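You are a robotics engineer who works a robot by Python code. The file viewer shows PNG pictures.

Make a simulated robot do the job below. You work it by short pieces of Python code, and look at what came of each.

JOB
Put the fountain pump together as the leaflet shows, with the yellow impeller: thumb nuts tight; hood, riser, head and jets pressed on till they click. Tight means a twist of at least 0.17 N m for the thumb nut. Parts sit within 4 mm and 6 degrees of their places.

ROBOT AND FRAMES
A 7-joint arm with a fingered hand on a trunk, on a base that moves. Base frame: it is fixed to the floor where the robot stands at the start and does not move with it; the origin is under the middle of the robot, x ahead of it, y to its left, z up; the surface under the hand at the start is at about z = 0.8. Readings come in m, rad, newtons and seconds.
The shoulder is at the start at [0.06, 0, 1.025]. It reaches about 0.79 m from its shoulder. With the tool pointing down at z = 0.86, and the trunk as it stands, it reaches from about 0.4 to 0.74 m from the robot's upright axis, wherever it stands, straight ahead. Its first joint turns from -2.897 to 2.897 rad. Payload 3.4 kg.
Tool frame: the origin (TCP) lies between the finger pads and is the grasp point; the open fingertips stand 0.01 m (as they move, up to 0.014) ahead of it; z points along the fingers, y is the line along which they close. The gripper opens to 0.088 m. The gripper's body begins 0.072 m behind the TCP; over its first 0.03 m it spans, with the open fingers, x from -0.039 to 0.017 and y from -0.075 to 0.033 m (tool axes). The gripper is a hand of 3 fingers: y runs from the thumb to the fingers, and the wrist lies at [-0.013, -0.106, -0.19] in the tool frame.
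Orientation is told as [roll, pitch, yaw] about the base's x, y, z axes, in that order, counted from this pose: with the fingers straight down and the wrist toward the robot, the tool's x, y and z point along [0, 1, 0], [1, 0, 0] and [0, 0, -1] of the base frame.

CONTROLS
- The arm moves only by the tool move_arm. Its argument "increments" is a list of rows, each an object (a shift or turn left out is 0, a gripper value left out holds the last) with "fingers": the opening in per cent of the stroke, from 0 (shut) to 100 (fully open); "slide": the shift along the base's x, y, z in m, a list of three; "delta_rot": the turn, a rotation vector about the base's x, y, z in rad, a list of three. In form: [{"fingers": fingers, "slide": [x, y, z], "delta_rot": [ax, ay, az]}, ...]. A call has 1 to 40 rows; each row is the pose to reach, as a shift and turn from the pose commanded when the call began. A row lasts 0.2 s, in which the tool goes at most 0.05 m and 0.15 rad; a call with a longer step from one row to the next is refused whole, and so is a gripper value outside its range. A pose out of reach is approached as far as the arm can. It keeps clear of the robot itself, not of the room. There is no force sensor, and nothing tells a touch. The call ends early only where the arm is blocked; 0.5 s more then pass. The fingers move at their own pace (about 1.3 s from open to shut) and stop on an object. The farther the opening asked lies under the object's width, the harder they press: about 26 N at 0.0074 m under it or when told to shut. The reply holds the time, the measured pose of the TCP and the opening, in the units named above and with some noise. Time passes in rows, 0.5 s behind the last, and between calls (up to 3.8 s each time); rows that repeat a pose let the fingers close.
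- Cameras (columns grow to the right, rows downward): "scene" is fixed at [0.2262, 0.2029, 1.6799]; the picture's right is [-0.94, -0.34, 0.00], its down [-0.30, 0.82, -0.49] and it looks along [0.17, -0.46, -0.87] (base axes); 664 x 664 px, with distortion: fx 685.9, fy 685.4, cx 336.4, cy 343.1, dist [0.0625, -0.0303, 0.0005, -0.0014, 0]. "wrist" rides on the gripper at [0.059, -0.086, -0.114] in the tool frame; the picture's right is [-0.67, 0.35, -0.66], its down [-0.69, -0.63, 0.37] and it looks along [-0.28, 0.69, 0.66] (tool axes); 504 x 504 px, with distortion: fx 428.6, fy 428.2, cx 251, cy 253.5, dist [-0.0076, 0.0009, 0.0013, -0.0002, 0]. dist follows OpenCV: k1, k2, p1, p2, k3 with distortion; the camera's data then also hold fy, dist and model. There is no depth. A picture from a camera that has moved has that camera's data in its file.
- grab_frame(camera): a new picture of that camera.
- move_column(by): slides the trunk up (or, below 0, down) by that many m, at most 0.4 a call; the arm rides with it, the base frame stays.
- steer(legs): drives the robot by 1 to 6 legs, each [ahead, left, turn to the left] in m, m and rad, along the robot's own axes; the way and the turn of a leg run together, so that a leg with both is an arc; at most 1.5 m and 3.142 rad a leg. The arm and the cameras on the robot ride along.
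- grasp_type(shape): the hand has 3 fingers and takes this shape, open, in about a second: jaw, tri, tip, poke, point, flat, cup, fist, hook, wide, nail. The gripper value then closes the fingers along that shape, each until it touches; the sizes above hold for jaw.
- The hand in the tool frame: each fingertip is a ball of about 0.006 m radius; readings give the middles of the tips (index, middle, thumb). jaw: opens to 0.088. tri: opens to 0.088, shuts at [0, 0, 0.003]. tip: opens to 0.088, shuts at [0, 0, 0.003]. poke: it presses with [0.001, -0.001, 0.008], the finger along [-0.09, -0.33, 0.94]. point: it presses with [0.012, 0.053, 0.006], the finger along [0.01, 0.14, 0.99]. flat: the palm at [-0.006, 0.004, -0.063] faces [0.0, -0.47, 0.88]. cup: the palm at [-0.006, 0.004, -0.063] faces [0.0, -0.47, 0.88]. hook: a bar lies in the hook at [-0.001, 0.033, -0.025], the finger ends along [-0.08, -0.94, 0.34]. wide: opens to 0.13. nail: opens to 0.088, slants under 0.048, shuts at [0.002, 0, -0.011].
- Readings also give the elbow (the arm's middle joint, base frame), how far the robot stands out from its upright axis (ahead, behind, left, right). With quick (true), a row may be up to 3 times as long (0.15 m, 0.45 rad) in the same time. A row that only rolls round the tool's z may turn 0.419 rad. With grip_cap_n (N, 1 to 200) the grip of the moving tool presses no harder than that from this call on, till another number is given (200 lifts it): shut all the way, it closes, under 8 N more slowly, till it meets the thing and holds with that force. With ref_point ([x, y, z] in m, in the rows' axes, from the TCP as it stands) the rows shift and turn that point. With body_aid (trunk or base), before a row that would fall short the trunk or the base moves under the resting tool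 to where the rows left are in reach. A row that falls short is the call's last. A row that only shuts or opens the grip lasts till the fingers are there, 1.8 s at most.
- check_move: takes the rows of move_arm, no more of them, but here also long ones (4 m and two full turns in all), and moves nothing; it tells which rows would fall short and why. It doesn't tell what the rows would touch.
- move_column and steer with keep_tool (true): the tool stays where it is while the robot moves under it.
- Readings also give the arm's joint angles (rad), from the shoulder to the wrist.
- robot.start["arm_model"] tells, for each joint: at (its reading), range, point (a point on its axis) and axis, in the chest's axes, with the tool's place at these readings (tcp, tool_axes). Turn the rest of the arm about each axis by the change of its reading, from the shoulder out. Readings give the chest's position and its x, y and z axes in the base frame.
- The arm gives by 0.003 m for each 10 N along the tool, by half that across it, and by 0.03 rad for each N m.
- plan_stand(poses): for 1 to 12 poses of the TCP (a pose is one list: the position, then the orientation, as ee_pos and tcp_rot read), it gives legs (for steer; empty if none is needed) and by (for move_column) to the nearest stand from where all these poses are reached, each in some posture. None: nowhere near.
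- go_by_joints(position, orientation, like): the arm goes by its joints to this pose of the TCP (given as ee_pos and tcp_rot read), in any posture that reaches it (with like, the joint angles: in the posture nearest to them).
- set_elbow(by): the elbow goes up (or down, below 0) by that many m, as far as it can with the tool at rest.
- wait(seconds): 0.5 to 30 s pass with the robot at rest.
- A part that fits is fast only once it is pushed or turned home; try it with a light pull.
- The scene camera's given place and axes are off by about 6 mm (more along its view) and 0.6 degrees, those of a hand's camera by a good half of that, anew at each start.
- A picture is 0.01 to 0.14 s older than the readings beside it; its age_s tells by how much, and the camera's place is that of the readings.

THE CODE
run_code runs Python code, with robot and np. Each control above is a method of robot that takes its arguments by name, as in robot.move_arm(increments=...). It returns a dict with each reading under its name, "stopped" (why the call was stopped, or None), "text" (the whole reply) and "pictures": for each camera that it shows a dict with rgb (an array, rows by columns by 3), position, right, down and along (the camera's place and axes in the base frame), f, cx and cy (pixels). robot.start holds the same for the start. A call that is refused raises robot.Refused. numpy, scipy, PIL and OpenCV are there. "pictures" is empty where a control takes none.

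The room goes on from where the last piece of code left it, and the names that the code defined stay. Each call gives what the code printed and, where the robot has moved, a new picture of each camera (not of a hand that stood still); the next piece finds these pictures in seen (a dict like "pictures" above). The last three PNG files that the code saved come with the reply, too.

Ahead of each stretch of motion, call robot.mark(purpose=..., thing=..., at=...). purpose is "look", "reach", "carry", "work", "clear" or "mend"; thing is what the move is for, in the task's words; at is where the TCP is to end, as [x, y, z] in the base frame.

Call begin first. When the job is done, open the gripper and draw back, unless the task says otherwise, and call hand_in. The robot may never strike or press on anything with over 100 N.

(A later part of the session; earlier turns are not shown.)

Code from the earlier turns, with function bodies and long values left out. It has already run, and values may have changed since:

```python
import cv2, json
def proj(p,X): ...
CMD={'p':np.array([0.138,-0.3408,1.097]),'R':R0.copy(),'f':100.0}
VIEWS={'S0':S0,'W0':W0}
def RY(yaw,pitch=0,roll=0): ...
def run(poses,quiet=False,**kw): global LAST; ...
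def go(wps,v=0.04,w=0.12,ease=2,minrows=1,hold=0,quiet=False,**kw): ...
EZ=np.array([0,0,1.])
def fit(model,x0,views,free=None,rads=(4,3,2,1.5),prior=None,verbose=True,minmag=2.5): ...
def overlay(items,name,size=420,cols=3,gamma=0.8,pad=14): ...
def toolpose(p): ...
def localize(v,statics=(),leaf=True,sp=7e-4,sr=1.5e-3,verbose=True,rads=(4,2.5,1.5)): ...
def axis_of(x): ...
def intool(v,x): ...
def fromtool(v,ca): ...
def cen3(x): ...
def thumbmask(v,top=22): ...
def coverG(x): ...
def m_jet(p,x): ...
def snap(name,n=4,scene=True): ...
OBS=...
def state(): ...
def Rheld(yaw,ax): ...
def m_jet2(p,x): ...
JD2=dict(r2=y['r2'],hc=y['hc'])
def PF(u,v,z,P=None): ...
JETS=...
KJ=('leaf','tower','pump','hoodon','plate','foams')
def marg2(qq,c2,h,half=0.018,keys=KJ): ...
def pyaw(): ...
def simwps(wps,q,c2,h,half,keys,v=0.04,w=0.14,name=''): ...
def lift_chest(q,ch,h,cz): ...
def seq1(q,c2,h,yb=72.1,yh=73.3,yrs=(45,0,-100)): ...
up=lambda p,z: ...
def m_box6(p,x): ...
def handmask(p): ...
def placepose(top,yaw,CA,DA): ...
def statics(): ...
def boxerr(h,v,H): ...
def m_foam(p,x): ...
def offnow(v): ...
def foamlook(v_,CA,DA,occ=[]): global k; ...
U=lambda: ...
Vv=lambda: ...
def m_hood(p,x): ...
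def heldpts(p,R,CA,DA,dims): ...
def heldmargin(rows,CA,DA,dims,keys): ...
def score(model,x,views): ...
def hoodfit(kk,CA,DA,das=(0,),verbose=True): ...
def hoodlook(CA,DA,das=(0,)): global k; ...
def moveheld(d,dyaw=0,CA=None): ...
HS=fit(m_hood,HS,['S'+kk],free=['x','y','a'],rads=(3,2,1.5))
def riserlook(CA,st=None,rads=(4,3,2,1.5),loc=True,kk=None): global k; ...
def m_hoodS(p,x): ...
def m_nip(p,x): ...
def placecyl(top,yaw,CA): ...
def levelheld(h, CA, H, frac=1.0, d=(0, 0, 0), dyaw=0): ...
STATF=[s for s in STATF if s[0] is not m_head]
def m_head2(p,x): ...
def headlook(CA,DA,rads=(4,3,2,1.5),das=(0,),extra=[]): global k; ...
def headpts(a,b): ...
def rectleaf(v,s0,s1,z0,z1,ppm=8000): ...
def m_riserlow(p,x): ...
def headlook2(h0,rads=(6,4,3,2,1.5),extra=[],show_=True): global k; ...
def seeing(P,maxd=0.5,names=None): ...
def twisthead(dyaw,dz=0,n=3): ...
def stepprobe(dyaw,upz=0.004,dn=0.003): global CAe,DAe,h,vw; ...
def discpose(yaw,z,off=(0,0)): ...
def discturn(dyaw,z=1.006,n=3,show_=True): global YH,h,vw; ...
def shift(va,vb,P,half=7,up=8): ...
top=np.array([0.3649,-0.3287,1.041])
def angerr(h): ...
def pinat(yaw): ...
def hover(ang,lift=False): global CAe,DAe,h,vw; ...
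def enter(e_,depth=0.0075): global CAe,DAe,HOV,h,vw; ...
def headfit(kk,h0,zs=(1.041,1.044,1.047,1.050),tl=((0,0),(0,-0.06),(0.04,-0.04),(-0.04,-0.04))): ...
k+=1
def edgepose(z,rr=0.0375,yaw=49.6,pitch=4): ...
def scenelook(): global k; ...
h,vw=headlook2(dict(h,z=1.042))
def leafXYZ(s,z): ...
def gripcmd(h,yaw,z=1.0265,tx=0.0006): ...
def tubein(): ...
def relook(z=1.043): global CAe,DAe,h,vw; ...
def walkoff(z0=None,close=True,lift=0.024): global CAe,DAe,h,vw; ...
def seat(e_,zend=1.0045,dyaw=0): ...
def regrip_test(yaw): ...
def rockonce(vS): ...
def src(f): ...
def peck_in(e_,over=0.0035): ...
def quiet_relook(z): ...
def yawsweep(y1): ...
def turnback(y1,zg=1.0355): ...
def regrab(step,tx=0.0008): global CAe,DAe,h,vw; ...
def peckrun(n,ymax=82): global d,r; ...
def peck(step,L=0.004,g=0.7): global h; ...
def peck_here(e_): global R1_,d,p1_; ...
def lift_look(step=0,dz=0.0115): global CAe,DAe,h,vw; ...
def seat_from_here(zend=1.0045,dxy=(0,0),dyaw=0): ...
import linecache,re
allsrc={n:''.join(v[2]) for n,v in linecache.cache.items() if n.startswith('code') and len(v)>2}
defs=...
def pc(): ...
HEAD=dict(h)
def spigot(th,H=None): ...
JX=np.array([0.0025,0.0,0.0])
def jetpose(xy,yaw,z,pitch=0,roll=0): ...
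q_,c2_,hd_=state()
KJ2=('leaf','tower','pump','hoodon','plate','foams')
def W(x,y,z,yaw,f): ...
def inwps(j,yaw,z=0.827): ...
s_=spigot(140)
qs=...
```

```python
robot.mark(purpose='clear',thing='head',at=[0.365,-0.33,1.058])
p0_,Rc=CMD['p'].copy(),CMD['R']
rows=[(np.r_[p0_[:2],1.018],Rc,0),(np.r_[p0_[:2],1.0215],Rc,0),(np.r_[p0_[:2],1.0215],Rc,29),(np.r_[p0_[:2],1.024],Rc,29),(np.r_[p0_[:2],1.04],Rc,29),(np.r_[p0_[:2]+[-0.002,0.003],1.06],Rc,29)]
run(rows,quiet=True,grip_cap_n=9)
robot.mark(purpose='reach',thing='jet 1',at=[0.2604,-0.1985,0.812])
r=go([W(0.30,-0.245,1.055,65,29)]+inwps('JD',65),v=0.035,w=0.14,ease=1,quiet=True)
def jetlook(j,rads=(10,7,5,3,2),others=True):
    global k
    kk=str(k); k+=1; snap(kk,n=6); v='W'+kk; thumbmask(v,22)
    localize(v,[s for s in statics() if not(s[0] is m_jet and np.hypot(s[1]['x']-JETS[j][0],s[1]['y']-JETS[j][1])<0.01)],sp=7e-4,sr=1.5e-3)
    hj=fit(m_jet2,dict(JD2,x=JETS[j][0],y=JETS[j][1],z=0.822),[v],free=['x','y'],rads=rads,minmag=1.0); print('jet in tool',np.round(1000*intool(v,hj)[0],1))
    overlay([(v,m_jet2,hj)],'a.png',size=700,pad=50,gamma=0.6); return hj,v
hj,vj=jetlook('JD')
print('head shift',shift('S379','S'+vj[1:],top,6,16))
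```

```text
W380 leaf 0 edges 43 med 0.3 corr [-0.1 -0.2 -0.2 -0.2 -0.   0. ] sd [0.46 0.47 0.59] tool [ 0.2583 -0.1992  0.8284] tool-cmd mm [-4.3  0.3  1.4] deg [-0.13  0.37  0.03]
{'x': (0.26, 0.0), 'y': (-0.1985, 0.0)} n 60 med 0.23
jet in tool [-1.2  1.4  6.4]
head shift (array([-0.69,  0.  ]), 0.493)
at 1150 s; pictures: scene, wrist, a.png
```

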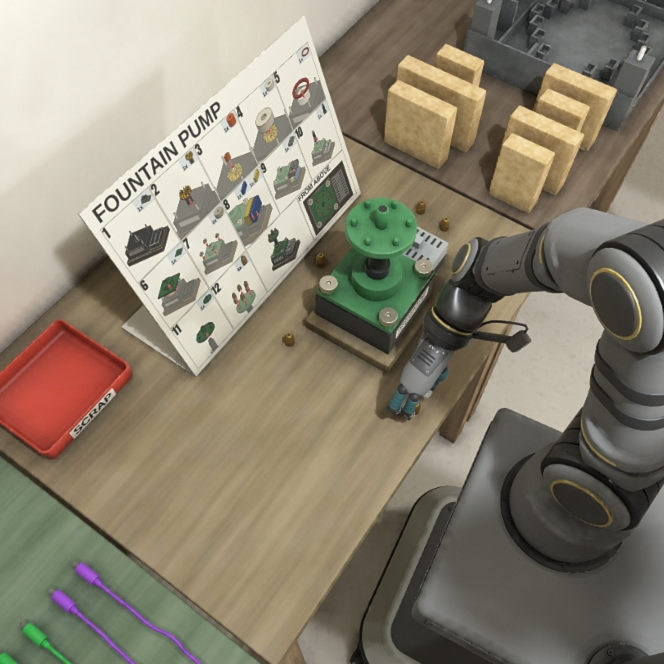

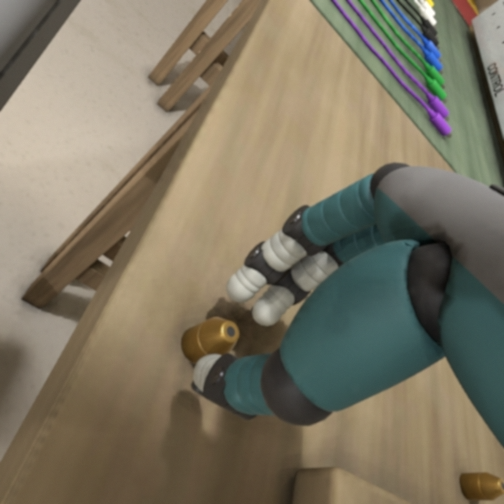

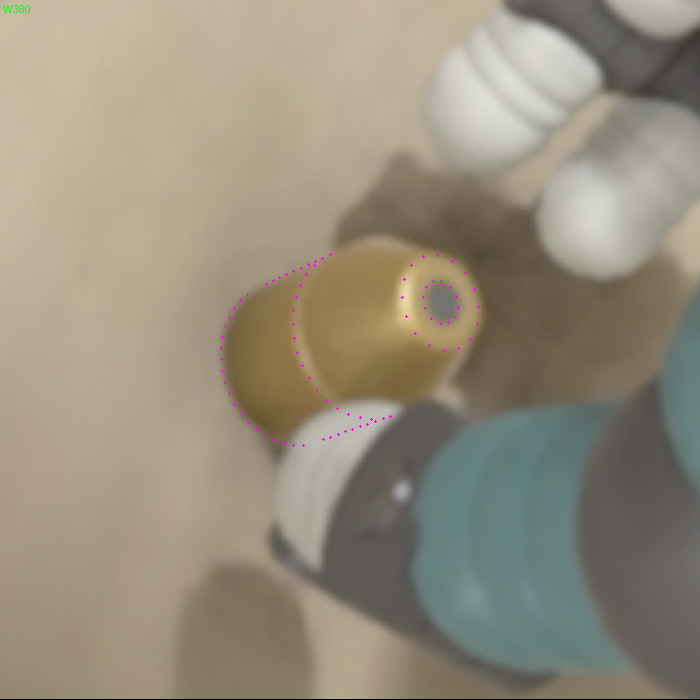

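```python
def jetdown(hj,v,zg=0.8122):
    t_,Rt=toolpose(VIEWS[v]); ci=intool(v,dict(hj,z=0.809))[0]; dxy=Rt@np.array([ci[0]-JX[0],ci[1]-JX[1],0]); p0_=CMD['p'].copy(); dz=zg-t_[2]
    rows=[(p0_+np.r_[dxy[:2]*a_,dz*b_],CMD['R'],29) for a_,b_ in ((0.8,0.4),(1,0.8),(1,1))]
    return run(rows,quiet=True)
r=jetdown(hj,vj); hj,vj=jetlook('JD',rads=(5,3,2))
```

```text
W381 leaf 0 edges 29 med 0.35 corr [-0.1  0.5 -0.4  0.8 -0.2 -0.4] sd [0.46 0.46 0.61] tool [ 0.2641 -0.2001  0.8105] tool-cmd mm [-2.6 -0.3 -0.2] deg [-0.18  0.26 -0.04]
{'x': (0.26, 0.0), 'y': (-0.1985, 0.0)} n 79 med 0.29
jet in tool [  4.4  -0.3 -11.5]
at 1151 s; pictures: scene, wrist, a.png
```

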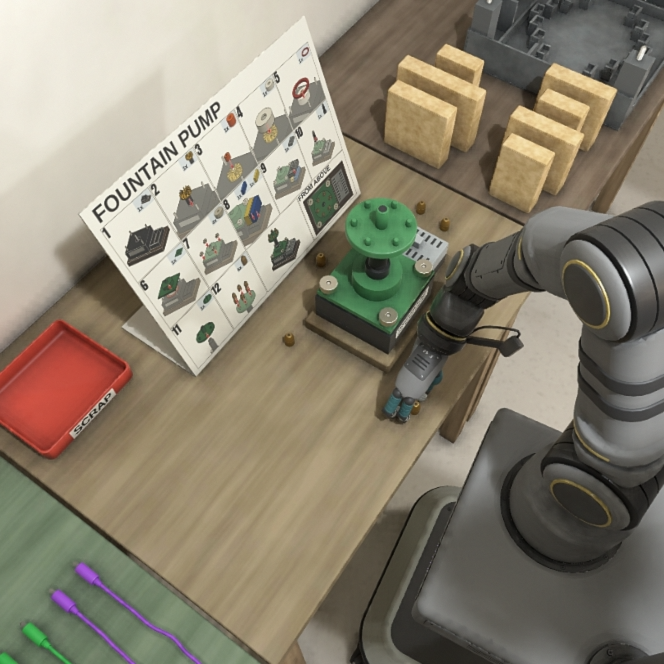

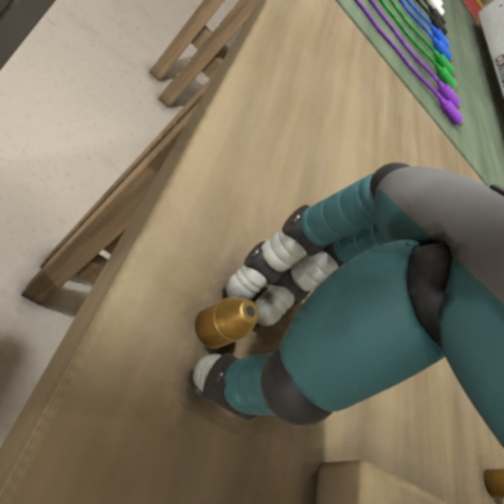

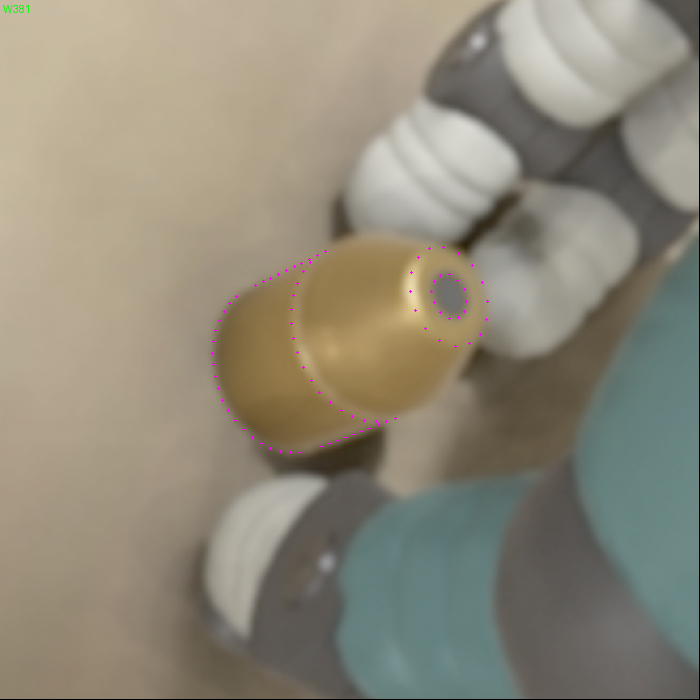

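```python
JX=np.array([0.0017,0.0,0.0])
def jetclose(hj,v,zg=0.8122,g=0.85):
    t_,Rt=toolpose(VIEWS[v]); ci=intool(v,dict(hj,z=0.809))[0]; dxy=Rt@np.array([ci[0]-JX[0],ci[1]-JX[1],0])*g; p1=CMD['p']+np.r_[dxy[:2],zg-t_[2]]
    r=run([(p1,CMD['R'],29),(p1,CMD['R'],22),(p1,CMD['R'],0),(p1,CMD['R'],0)],quiet=True,grip_cap_n=9); print(r['fingertips']); return r
def heldjet(CA,stat=None,rads=(5,3,2,1.5),zs=0.002,ts=0.15,name='a.png'):
    global k
    kk=str(k); k+=1; snap(kk,n=6); v='W'+kk; thumbmask(v,22)
    if stat is not None: localize(v,stat,sp=7e-4,sr=1.5e-3)
    x=dict(JD2,**fromtool(v,CA)); pr={'z':(x['z'],zs/4),'tx':(x['tx'],ts/4),'ty':(x['ty'],ts/4)}
    x=fit(m_jet2,x,[v],free=['x','y','z','tx','ty'],rads=rads,prior=pr,minmag=1.0); CA=intool(v,x); print('held: top in tool',np.round(1000*CA[0],1),'axis',np.round(CA[1],3),'bottom',np.round(1000*(CA[0]-0.022*CA[1]),1))
    overlay([(v,m_jet2,x)],name,size=700,pad=40,gamma=0.6); return x,CA,v
def dropstat(j): STATF[:]=[s for s in STATF if np.hypot(s[1]['x']-JETS[j][0],s[1]['y']-JETS[j][1])>0.01]
r=jetclose(hj,vj); dropstat('JD')
xj,CAj,vj=heldjet((np.array([0.0017,0.0005,-0.0098]),np.array([0,0,-1.0])),zs=0.001)
```

```text
[[0.0043, 0.01, 0.0036], [-0.0091, 0.0049, 0.0016], [-0.0008, -0.0108, 0.0023]]
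{'x': (0.2599, 0.0004), 'y': (-0.1983, 0.0003), 'z': (0.8222, 0.0005), 'tx': (0.003, 0.0068), 'ty': (0.0438, 0.0052)} n 59 med 0.19
held: top in tool [  2.6  -0.6 -10.3] axis [ 0.019  0.037 -0.999] bottom [ 2.1 -1.4 11.7]
at 1153 s; pictures: scene, wrist, a.png
```

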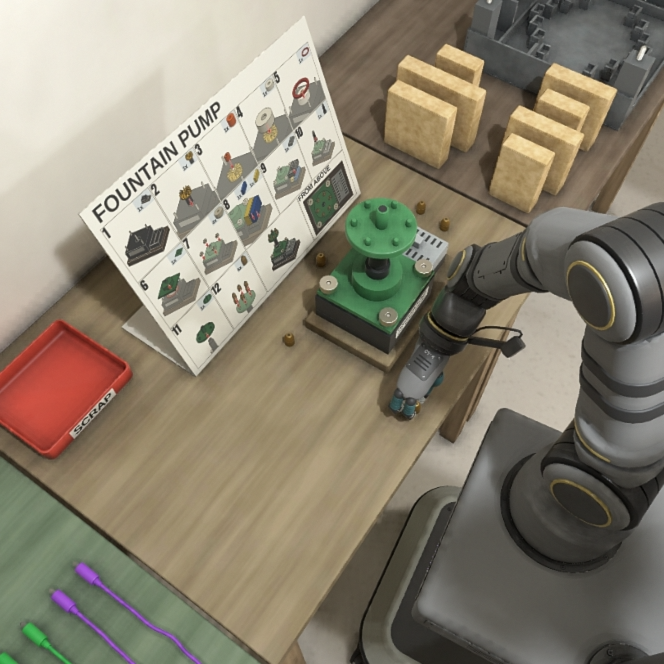

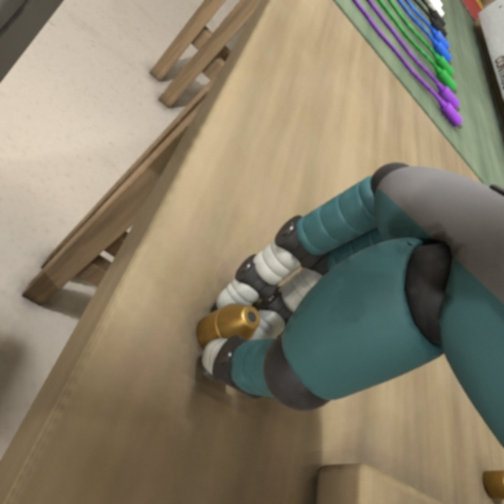

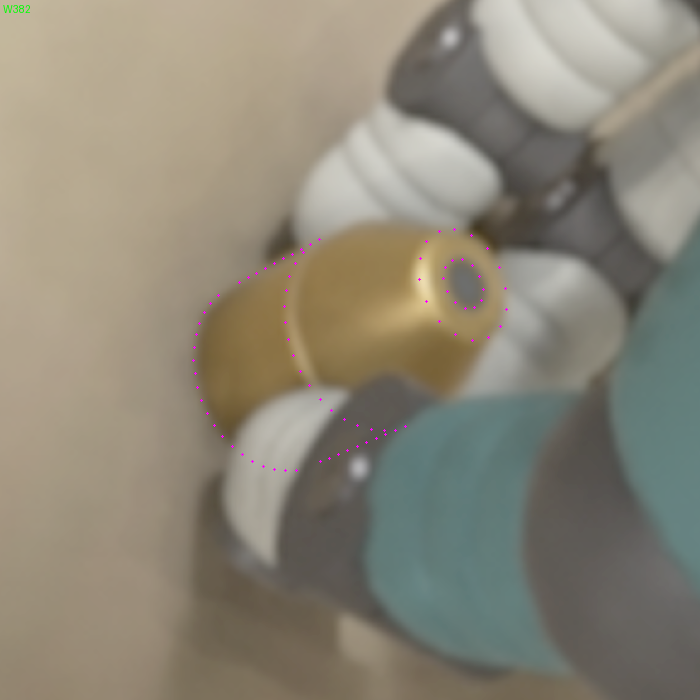

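```python
def jetover(s_,yaw,CA,hz):
    R_=Rheld(yaw,CA[1]); bt=CA[0]-0.022*CA[1]; return np.array(s_)+EZ*hz-R_@bt-np.array([-0.0014,0.0008,-0.0008]),R_
def m_spig(p,x):
    return [c for c in m_head2(p,x)]
PLACED=[]
def jetmeasure(th,CA,zs=0.001,ts=0.1,rads=(4,3,2,1.5)):
    global k
    kk=str(k); k+=1; snap(kk,n=6); v='W'+kk; thumbmask(v,22); p=VIEWS[v]; M0=p['mask'].copy()
    x=dict(JD2,**fromtool(v,CA)); t_,Rt=toolpose(p); f_=np.array(p['rd']['fingertips'])
    ring=lambda c,r_:[c+r_*np.array([np.cos(t),np.sin(t),0]) for t in np.linspace(0,6.28,12)]
    def fill(P_): cv2.fillConvexPoly(p['mask'],cv2.convexHull(np.clip(proj(p,np.array(P_)),-2000,2000).astype(np.int32)),1)
    fill(ring(cen3(x),0.006)+ring(cen3(x)-0.011*axis_of(x),0.009)+ring(cen3(x)-0.0225*axis_of(x),0.009))
    for i in (0,1): fill(ring(t_+Rt@f_[i],0.008)+ring(t_+Rt@(f_[i]+np.array([0,0.022,-0.035])),0.011))
    for pj_ in PLACED: fill(ring(pj_+EZ*0.022,0.005)+ring(pj_+EZ*0.011,0.0085)+ring(pj_,0.0085))
    M1=p['mask'].copy(); H=HEAD
    fill(ring(cen3(H),0.01)+ring(cen3(H)-EZ*0.025,0.048)+ring(cen3(H)-EZ*0.045,0.048))
    localize(v,statics()+[(m_hoodS,HS)],sp=5e-4,sr=1e-3); p['mask']=M1
    pr={'z':(H['z'],0.0003),'tx':(H['tx'],0.02),'ty':(H['ty'],0.02),'a':(H['a'],0.02)}
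    hh=fit(m_head2,H,[v],free=['x','y','z','tx','ty','a'],rads=(6,4,3,2,1.5),prior=pr,minmag=1.5,verbose=False); p['mask']=M0
    x=dict(JD2,**fromtool(v,CA)); pr={'z':(x['z'],zs/4),'tx':(x['tx'],ts/4),'ty':(x['ty'],ts/4)}
    x=fit(m_jet2,x,[v],free=['x','y','z','tx','ty'],rads=rads,prior=pr,minmag=1.0,verbose=False); CA=intool(v,x); s_=spigot(th,hh); e=cen3(x)-0.022*axis_of(x)-s_
    print('head d mm',np.round(1000*(cen3(hh)-cen3(H)),1),'tilt',np.round(np.degrees([hh['tx'],hh['ty']]),1),'ang',round(angerr(hh),1),'| jet top in tool',np.round(1000*CA[0],1),'tilt',np.round(np.degrees([x['tx'],x['ty']]),1),'| bottom - spigot foot mm',np.round(1000*e,2),'tips',np.round(1000*f_,1).tolist())
    both=lambda p_,z_:m_head2(p_,hh)+m_jet2(p_,x); overlay([(v,both,0),('S'+kk,both,0)],'a.png',size=800,gamma=0.7,pad=15)
    return x,CA,hh,e,v
s_=spigot(140); ph,Rh=jetover(s_,50,CAj,0.0125)
robot.mark(purpose='carry',thing='jet 1',at=[float(a_) for a_ in ph-EZ*0.0125])
r=go([(CMD['p']+EZ*0.03,CMD['R'],0),W(0.266,-0.205,0.93,63,0),(np.array([0.29,-0.245,1.035]),Rheld(56,CAj[1]),0),(ph+np.array([-0.006,0.008,0.016]),Rh,0),(ph,Rh,0)],v=0.032,w=0.14,ease=2,quiet=True)
xj,CAj,hh,ej,vj=jetmeasure(140,CAj)
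```

```text
W383 leaf 21 edges 66 med 0.4 corr [ 0.9  0.3  0.2 -1.8  0.   3.8] sd [0.25 0.2  0.15] tool [ 0.3421 -0.307   1.0327] tool-cmd mm [-1.3  1.8 -2.1] deg [0.07 0.29 0.05]
head d mm [-0.4 -0.1  0.8] tilt [-0.3 -0.3] ang 2.7 | jet top in tool [  3.4  -0.1 -10.5] tilt [-0.7  3.6] | bottom - spigot foot mm [ 0.31  0.58 10.83] tips [[4.3, 10.0, 3.6], [-8.9, 2.9, 1.8], [0.0, -11.3, 2.0]]
at 1156 s; pictures: scene, wrist, a.png
```

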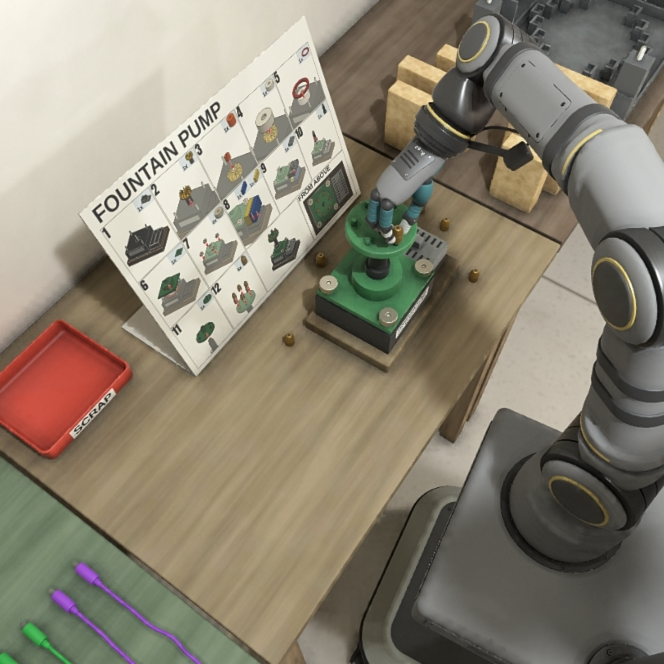

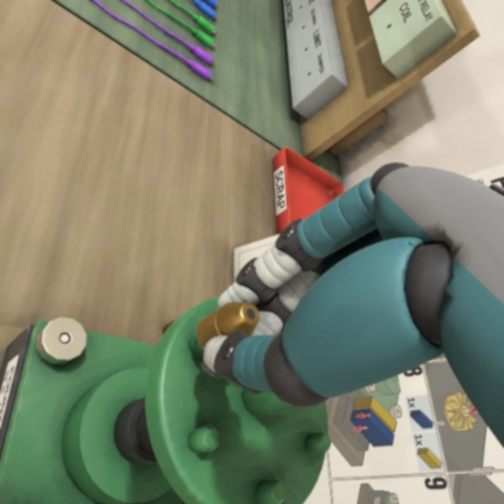

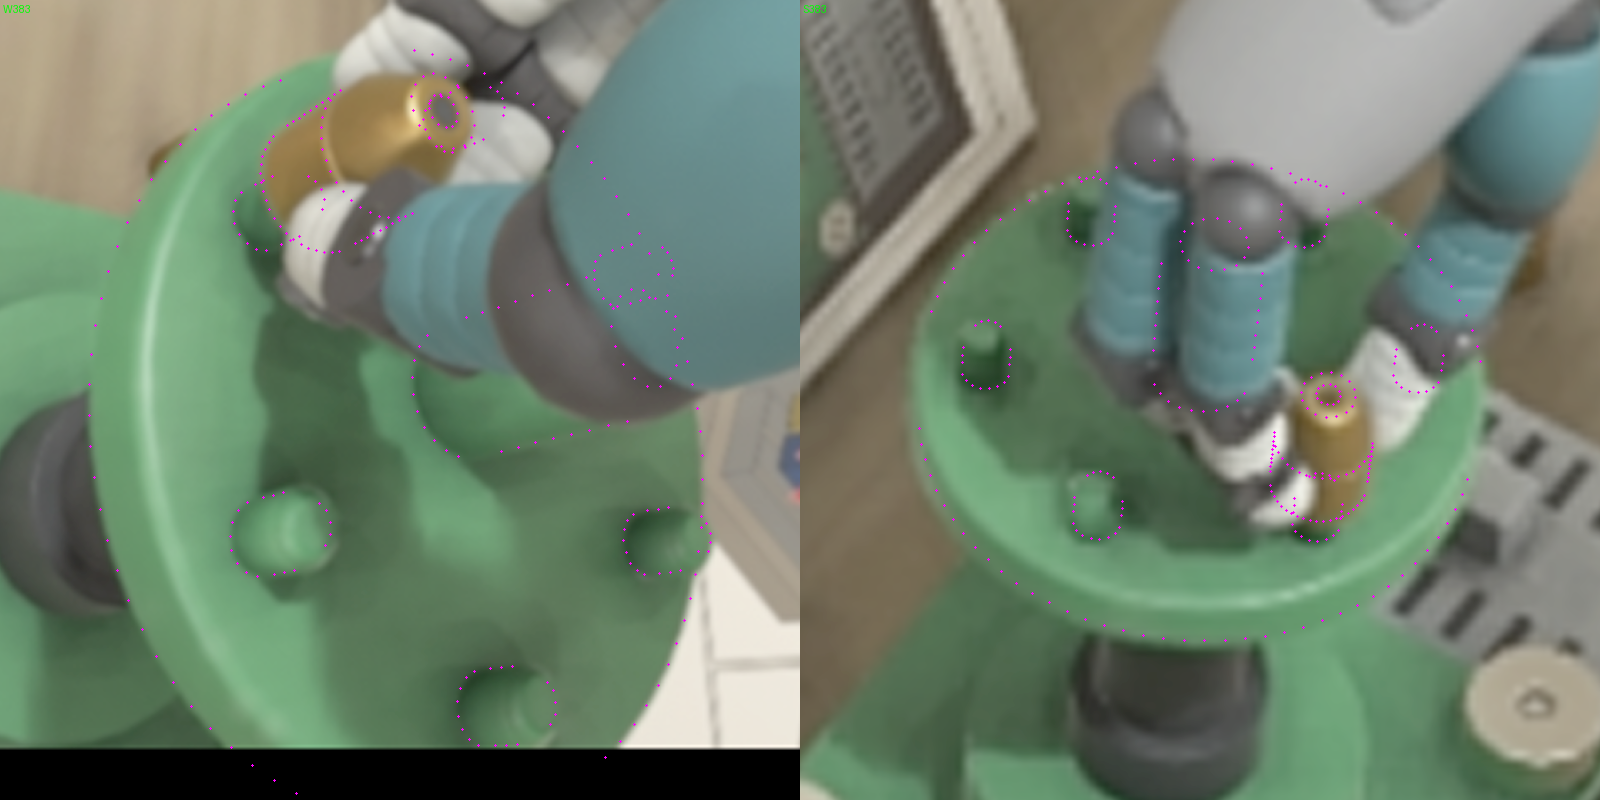

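```python
def jetinsert(x,CA,e,over=0.0,lev=0.85):
    p1,R1=levelheld(x,CA,0.022,lev,d=(-e[0],-e[1],0)); hz=e[2]
    rows=[(p1-EZ*0.0003,R1,0),(p1-EZ*(hz-0.008),R1,0),(p1-EZ*(hz-0.004),R1,0),(p1-EZ*(hz+over),R1,0)]
    r=run(rows,quiet=True); print('F',round((r['ee_pos'][2]-CMD['p'][2])/0.0003,1)); return r
robot.mark(purpose='work',thing='jet 1 (press on its spigot)',at=[float(a_) for a_ in CMD['p']-EZ*0.011])
r=jetinsert(xj,CAj,ej)
xj,CAj,hh,ej,vj=jetmeasure(140,CAj,zs=0.003)
```

```text
F -2.0
W384 leaf 17 edges 70 med 0.43 corr [ 0.5  0.6  0.8 -0.3 -0.   0.9] sd [0.25 0.21 0.15] tool [ 0.3435 -0.3091  1.0233] tool-cmd mm [ 0.3  1.  -0.6] deg [-0.05  0.17 -0.09]
head d mm [-0.2 -0.4  1.2] tilt [ 0.5 -0.3] ang 2.3 | jet top in tool [  3.1   0.1 -10.7] tilt [5.9 1.5] | bottom - spigot foot mm [-0.33 -1.06  0.97] tips [[4.3, 10.0, 3.6], [-8.9, 2.9, 1.8], [0.0, -11.3, 2.0]]
at 1157 s; pictures: scene, wrist, a.png
```

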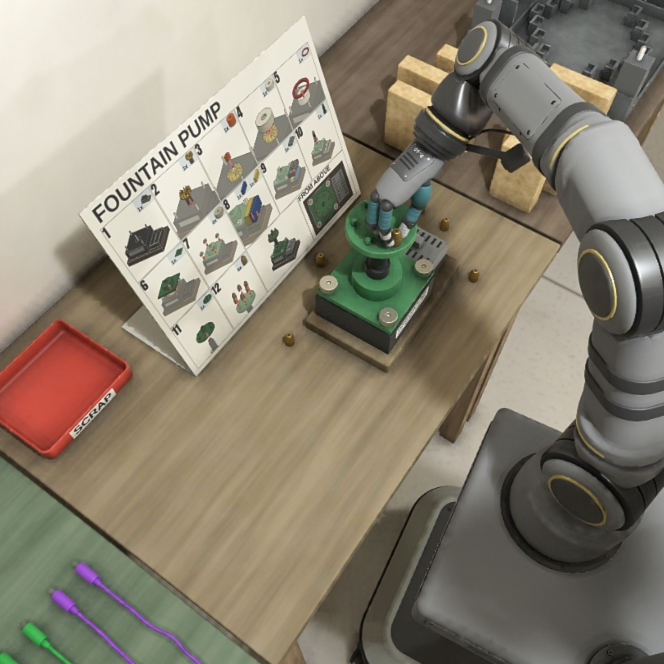

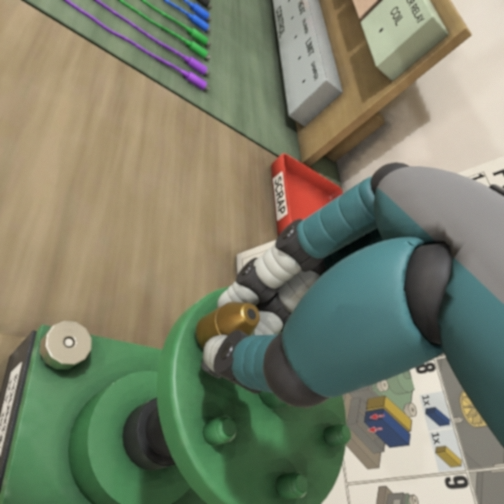

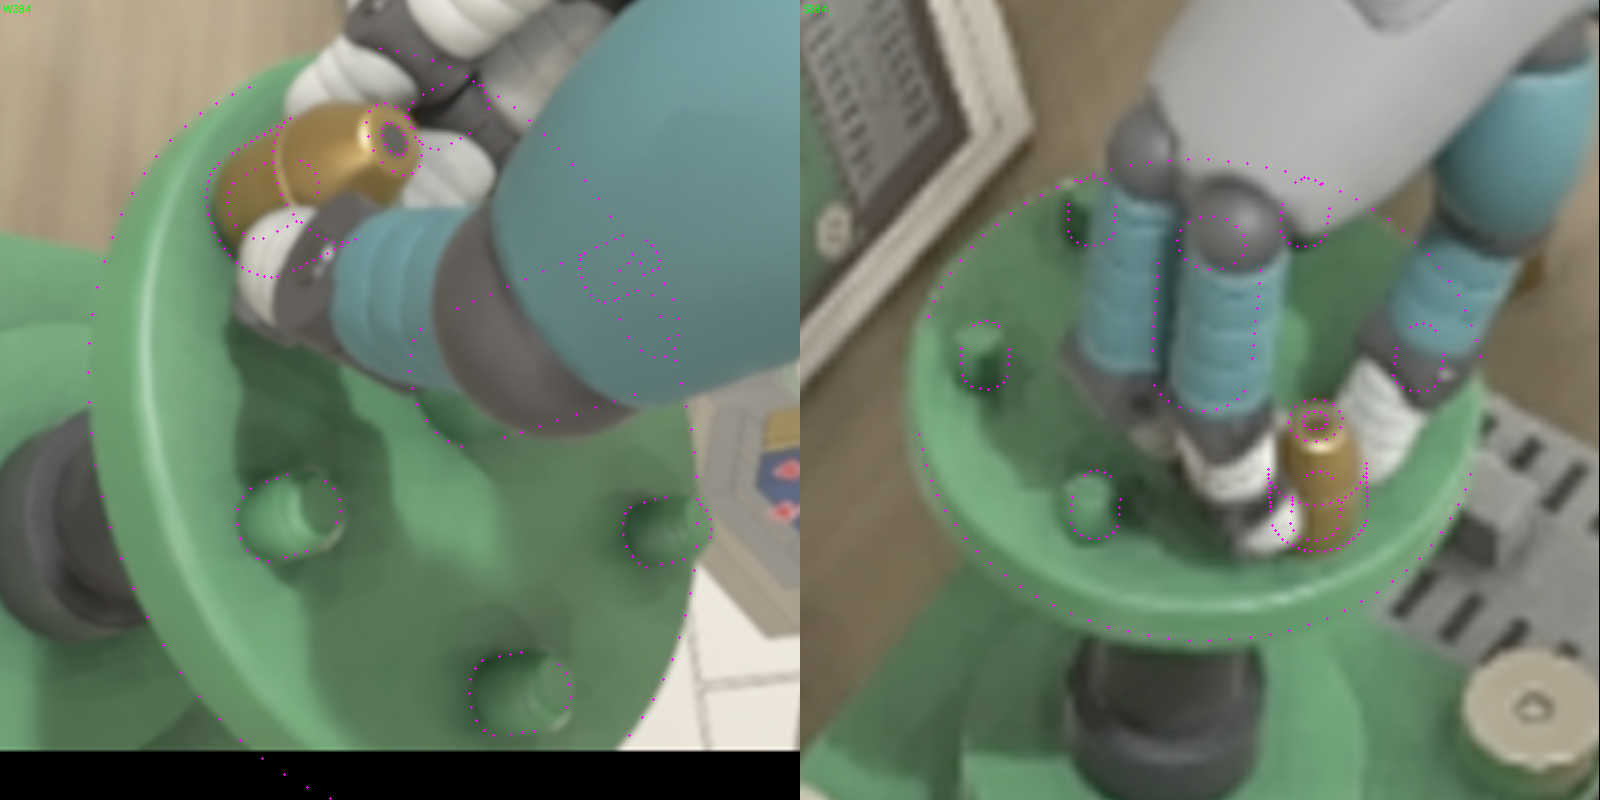

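```python
RIMS=[np.array([0.3654+0.0435*np.cos(np.radians(a_)),-0.329+0.0435*np.sin(np.radians(a_)),1.005]) for a_ in (20,70,110,150)]
def rimshift(va,vb): return [tuple(shift(va,vb,P_,5,16)[0]) for P_ in RIMS]
vS_pre='S'+vj[1:]
p0_,Rc=CMD['p'].copy(),CMD['R']; dd=np.array([-0.0006,0.0003,0])
r=run([(p0_+dd-EZ*0.002,Rc,0),(p0_+dd-EZ*0.0052,Rc,0),(p0_+dd-EZ*0.0052,Rc,0)],quiet=True); print('F',round((r['ee_pos'][2]-CMD['p'][2])/0.0003,1))
xj,CAj,hh,ej,vj=jetmeasure(140,CAj,zs=0.003)
print('rim',rimshift(vS_pre,'S'+vj[1:]), rimshift('S381',vS_pre))
```

```text
F 12.0
W385 leaf 18 edges 77 med 0.38 corr [ 0.5  0.7  1.7 -0.3  0.5  0.8] sd [0.24 0.21 0.15] tool [ 0.3424 -0.3086  1.0203] tool-cmd mm [-0.3  1.1  1.6] deg [-0.02  0.13 -0.1 ]
head d mm [-0.8 -0.5  1.8] tilt [ 0.5 -0.3] ang 2.7 | jet top in tool [  4.   -0.4 -12.4] tilt [-1.   0.2] | bottom - spigot foot mm [ 1.04  0.17 -0.94] tips [[6.3, 9.0, 3.9], [-8.9, 2.9, 1.8], [0.0, -11.3, 2.0]]
rim [(np.float64(0.12), np.float64(0.12)), (np.float64(0.0), np.float64(0.06)), (np.float64(-1.69), np.float64(0.44)), (np.float64(-0.06), np.float64(0.31))] [(np.float64(0.56), np.float64(0.56)), (np.float64(-0.12), np.float64(0.0)), (np.float64(-0.62), np.float64(0.25)), (np.float64(-0.75), np.float64(0.81))]
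at 1158 s; pictures: scene, wrist, a.png
```

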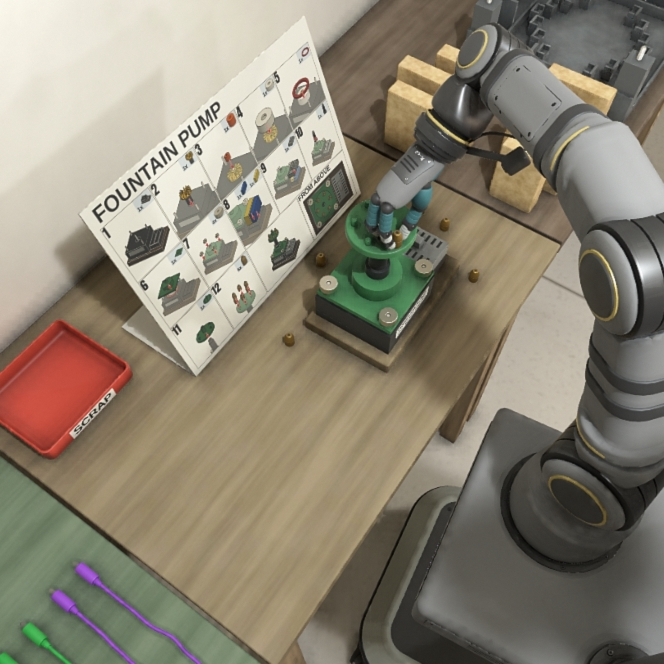

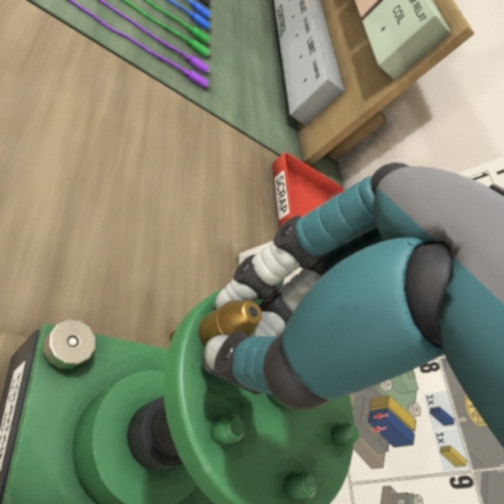

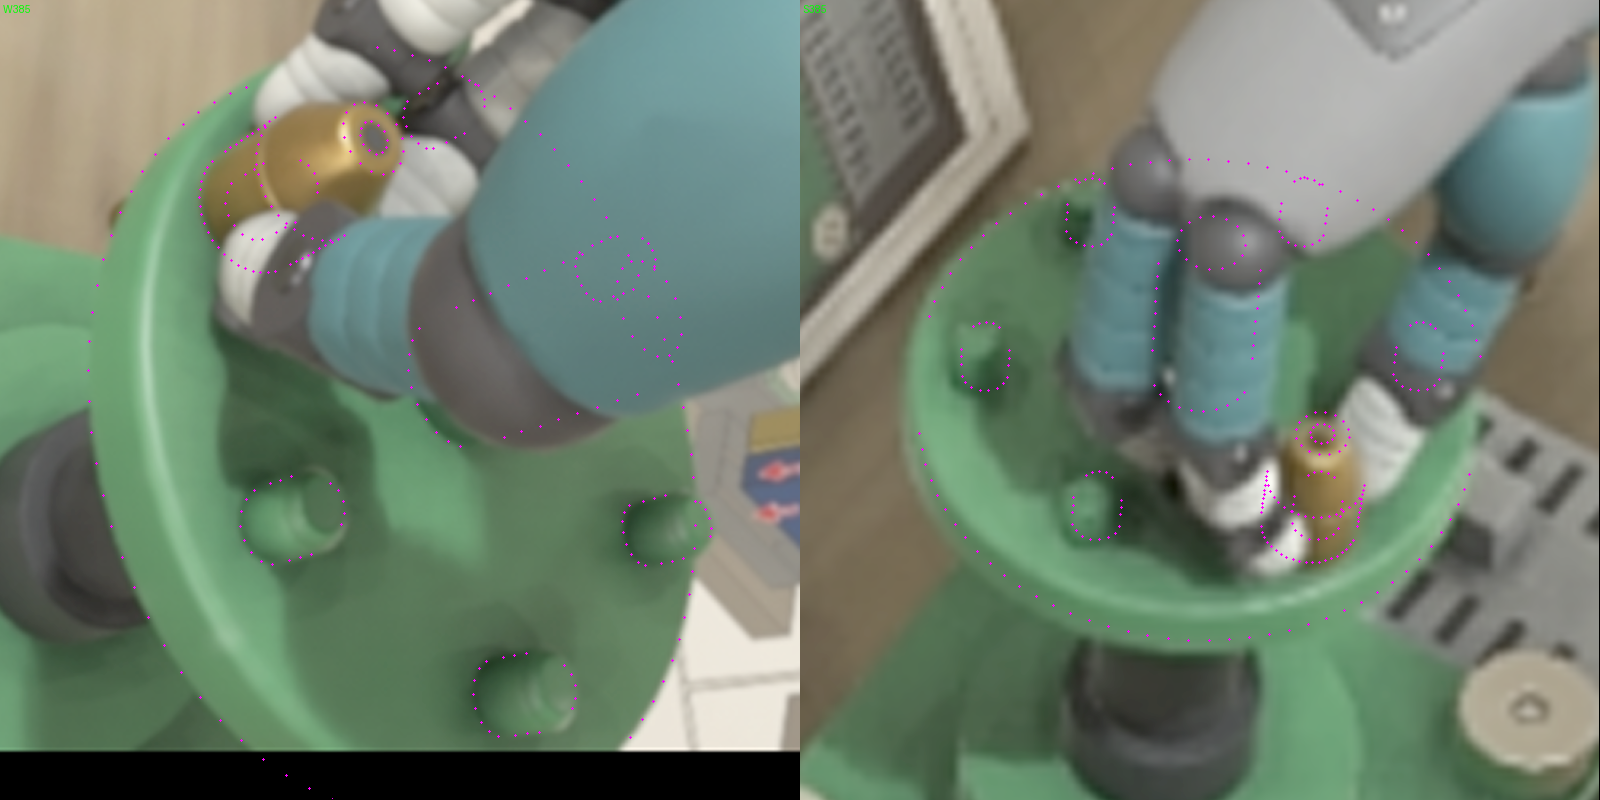

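```python
vS_press='S'+vj[1:]
p0_,Rc=CMD['p'].copy(),CMD['R']
r=run([(p0_+EZ*0.003,Rc,0),(p0_+EZ*0.0058,Rc,0)],quiet=True); print('F',round((r['ee_pos'][2]-CMD['p'][2])/0.0003,1))
xj,CAj,hh,ej,vj=jetmeasure(140,CAj,zs=0.004)
print('jet top shift',shift(vS_press,'S'+vj[1:],cen3(xj),4,16))
```

```text
F -7.7
W386 leaf 17 edges 76 med 0.4 corr [ 0.2  1.   1.  -0.   0.4  1.2] sd [0.24 0.21 0.15] tool [ 0.3426 -0.309   1.0218] tool-cmd mm [ 0.   0.7 -2.7] deg [-0.08  0.24 -0.12]
head d mm [-0.3 -0.6  1.4] tilt [ 0.8 -0.2] ang 3.3 | jet top in tool [  4.5  -1.1 -11.9] tilt [-1.6 -0.2] | bottom - spigot foot mm [0.62 0.14 0.26] tips [[6.3, 9.0, 3.9], [-8.9, 2.4, 2.1], [0.0, -11.3, 2.0]]
jet top shift (array([-0.12, -0.5 ]), 0.965)
at 1159 s; pictures: scene, wrist, a.png
```

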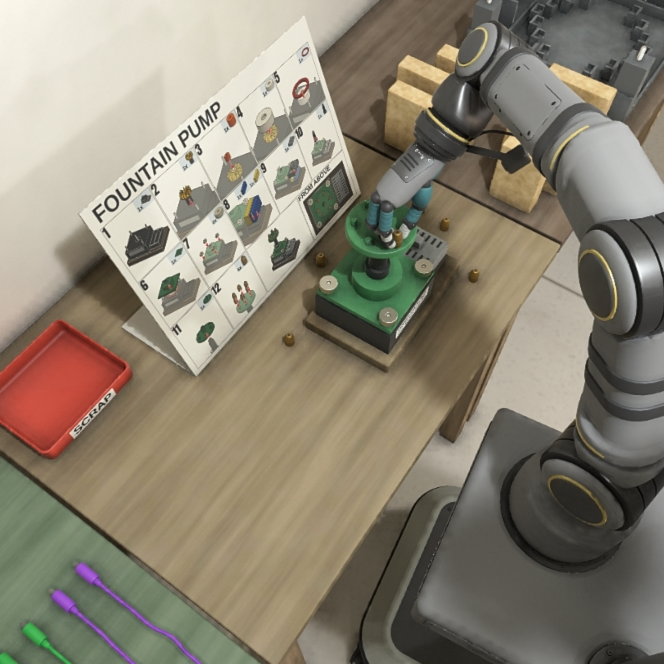

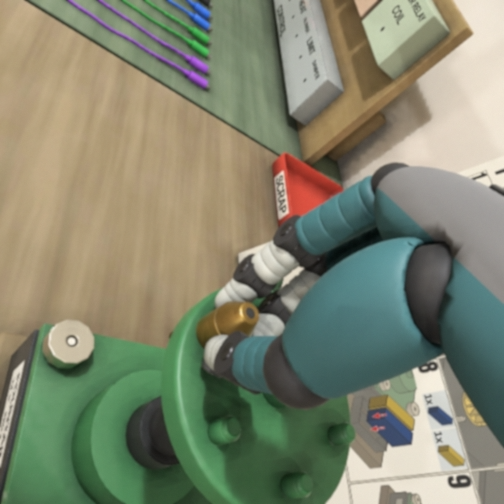

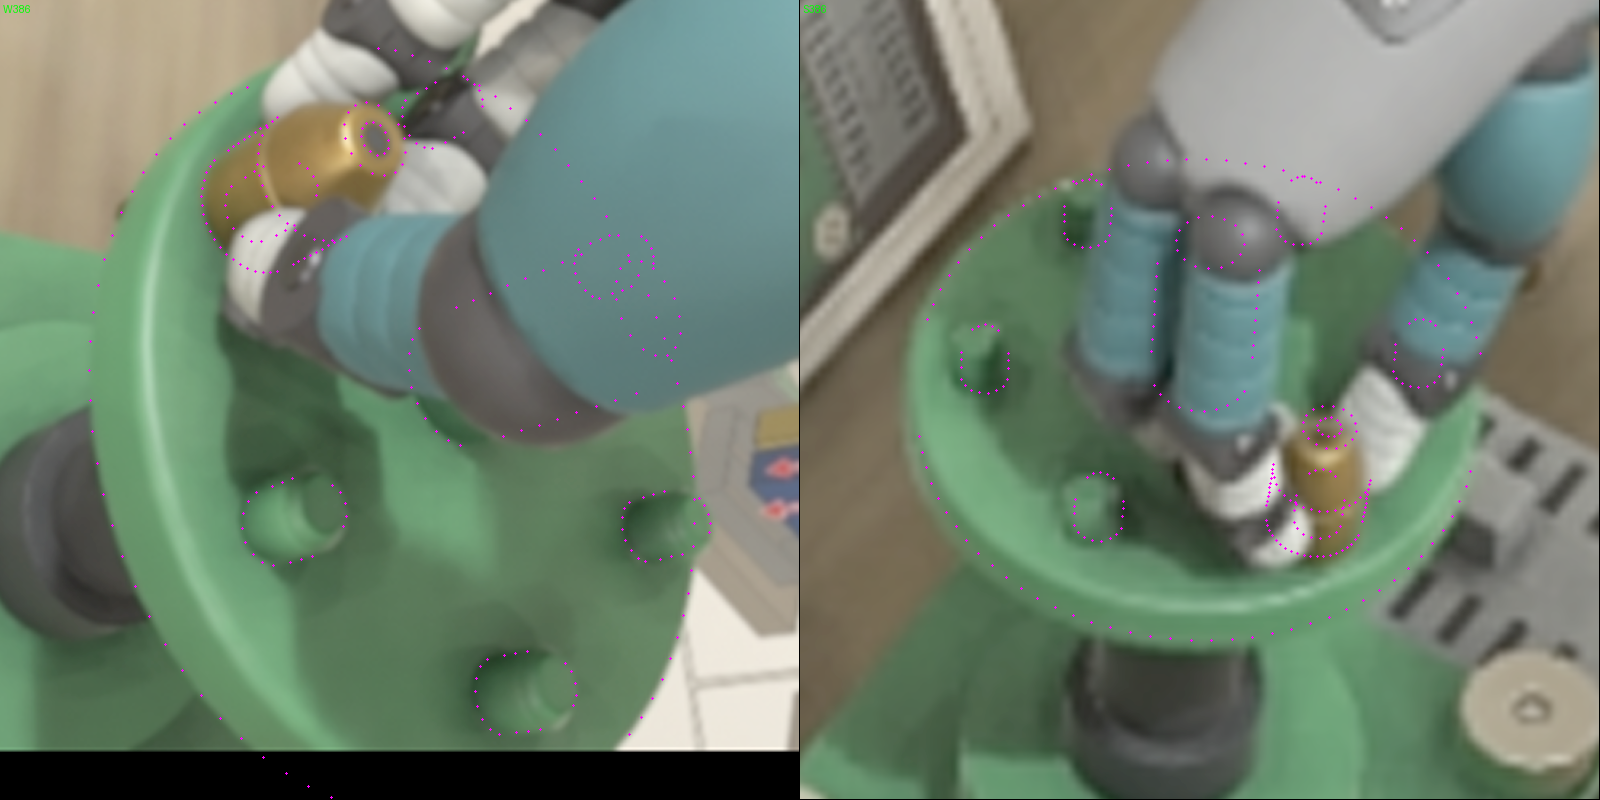

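```python
def rimprof(v,angs=np.arange(-10,185,15)):
    p=VIEWS[v]; g=p['rgb'].astype(np.float32); gg=g[...,1]-0.5*(g[...,0]+g[...,2]); out=[]
    from scipy.ndimage import map_coordinates,gaussian_filter1d
    for a_ in angs:
        vals=[]
        for da in (-4,-2,0,2,4):
            u_=np.array([np.cos(np.radians(a_+da)),np.sin(np.radians(a_+da)),0]); P_=np.array([0.3654,-0.329,0.9992])+0.044*u_; q0=proj(p,P_)[0]; q1=proj(p,P_+0.001*u_)[0]; n_=(q1-q0)/np.linalg.norm(q1-q0)
            s_=np.linspace(-4,4,81); pts=q0+s_[:,None]*n_; vals.append([map_coordinates(g[...,c_],[pts[:,1],pts[:,0]],order=3,mode='nearest',prefilter=False) for c_ in range(3)])
        out.append(np.mean(vals,0))
    return np.array(out)
def rimdiff(va,vb):
    A,B=rimprof(va),rimprof(vb); res=[]
    for a_,b_ in zip(A,B):
        sc=[np.corrcoef((a_[:,20:61]-a_[:,20:61].mean(1,keepdims=True)).ravel(),(b_[:,20+s:61+s]-b_[:,20+s:61+s].mean(1,keepdims=True)).ravel())[0,1] for s in range(-20,21)]
        res.append((np.argmax(sc)-20)/10)
    return np.array(res)
print(np.arange(-10,185,15))
for va,vb in (('S381','S382'),('S382','S383'),('S383','S384'),('S384','S385'),('S385','S386'),('S384','S386'),('S379','S381'),('S365','S366'),('S365','S367'),('S365','S368')): print(va,vb,rimdiff(va,vb))
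```

```text
[-10   5  20  35  50  65  80  95 110 125 140 155 170]
S381 S382 [0.  0.  0.  0.  0.  0.  0.  0.  0.  0.1 0.  0.  0. ]
S382 S383 [ 1.1 -0.1  1.9 -0.2 -0.1  0.   0.   0.   0.   1.   0.  -0.5  0.1]
S383 S384 [-0.2 -0.2  0.   0.   0.  -0.1  0.   0.  -0.1 -0.2 -0.1 -0.1 -0.1]
S384 S385 [-0.2 -0.2  0.   0.   0.1  0.1  0.1  0.2  0.3 -0.2  0.   0.   0.3]
S385 S386 [-0.1  0.1 -0.1  0.  -0.2 -0.2 -0.3 -0.4 -0.5  0.  -0.1  0.  -0.2]
S384 S386 [-0.2 -0.2 -0.2  0.  -0.2 -0.1 -0.2 -0.2 -0.2 -0.2  0.   0.   0.1]
S379 S381 [-1.  -2.  -1.2  0.3  0.1  0.   0.   0.  -0.1 -2.  -2.   0.9 -0.2]
S365 S366 [ 0.  -1.5 -0.3  0.  -0.2 -0.3 -0.2 -0.2 -0.3 -0.6 -0.1  0.   0. ]
S365 S367 [-0.1 -2.  -0.7 -0.5 -0.9 -1.1 -0.9 -0.8 -0.8 -0.6 -0.3  0.   0.2]
S365 S368 [-0.9 -2.  -0.5 -0.4 -0.8 -1.  -0.9 -0.8 -0.7 -0.4  1.4  0.6  0.1]
at 1159 s; pictures: none, as the robot has not moved
```

```python
p0_,Rc=CMD['p'].copy(),CMD['R']; t_,Rt=toolpose(VIEWS[vj]); off=(t_-p0_)*[1,1,0]
jt=spigot(140,dict(hh,z=HEAD['z']))+EZ*0.022; Rl=RY(50); pt=jt-Rl@np.array([0.0025,-0.0005,0.0082])-off*0.5-np.array([-0.0005,0.0005,-0.0008])
print(np.round(p0_,4),np.round(pt,4))
rows=[(p0_-EZ*0.002,Rc,0),(p0_-EZ*0.002,Rc,22),(np.r_[p0_[:2],1.034],Rc,22),(pt+EZ*0.006,Rl,12),(pt+EZ*0.005,Rl,0)]
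r=run(rows,quiet=True); print(r['fingertips'])
kk=str(k); k+=1; snap(kk,n=6); vS_free='S'+kk; thumbmask('W'+kk,22); localize('W'+kk,statics()+[(m_hoodS,HS)],sp=5e-4,sr=1e-3)
print('jet top in tool',np.round(1000*intool('W'+kk,dict(x=jt[0],y=jt[1],z=jt[2],tx=0,ty=0))[0],1)); print(rimdiff('S384',vS_free),rimdiff('S381',vS_free))
overlay([('W'+kk,m_jet2,dict(JD2,x=jt[0],y=jt[1],z=jt[2])),('S'+kk,m_jet2,dict(JD2,x=jt[0],y=jt[1],z=jt[2]))],'a.png',size=700,pad=40,gamma=0.7)
```

```text
[ 0.3426 -0.3097  1.0245] [ 0.3413 -0.3102  1.0412]
[[0.0048, 0.0009, 0.0022], [-0.0099, 0.001, 0.003], [-0.0007, -0.004, 0.0022]]
W387 leaf 16 edges 154 med 0.58 corr [ 0.5  1.   0.9 -1.2  0.1  0.9] sd [0.24 0.2  0.13] tool [ 0.3412 -0.3113  1.0457] tool-cmd mm [-0.1 -1.1 -0.5] deg [ 0.26  0.2  -0.18]
jet top in tool [ 4.   0.7 13.6]
[ 0.3  0.  -0.1  0.  -0.1 -0.1 -0.4 -0.3 -0.4  0.4 -0.1  0.2  0. ] [ 1.1 -0.3  1.9 -0.2 -0.3 -0.2 -0.4 -0.4 -0.5  1.5 -0.3 -0.5  0. ]
at 1162 s; pictures: scene, wrist, a.png
```

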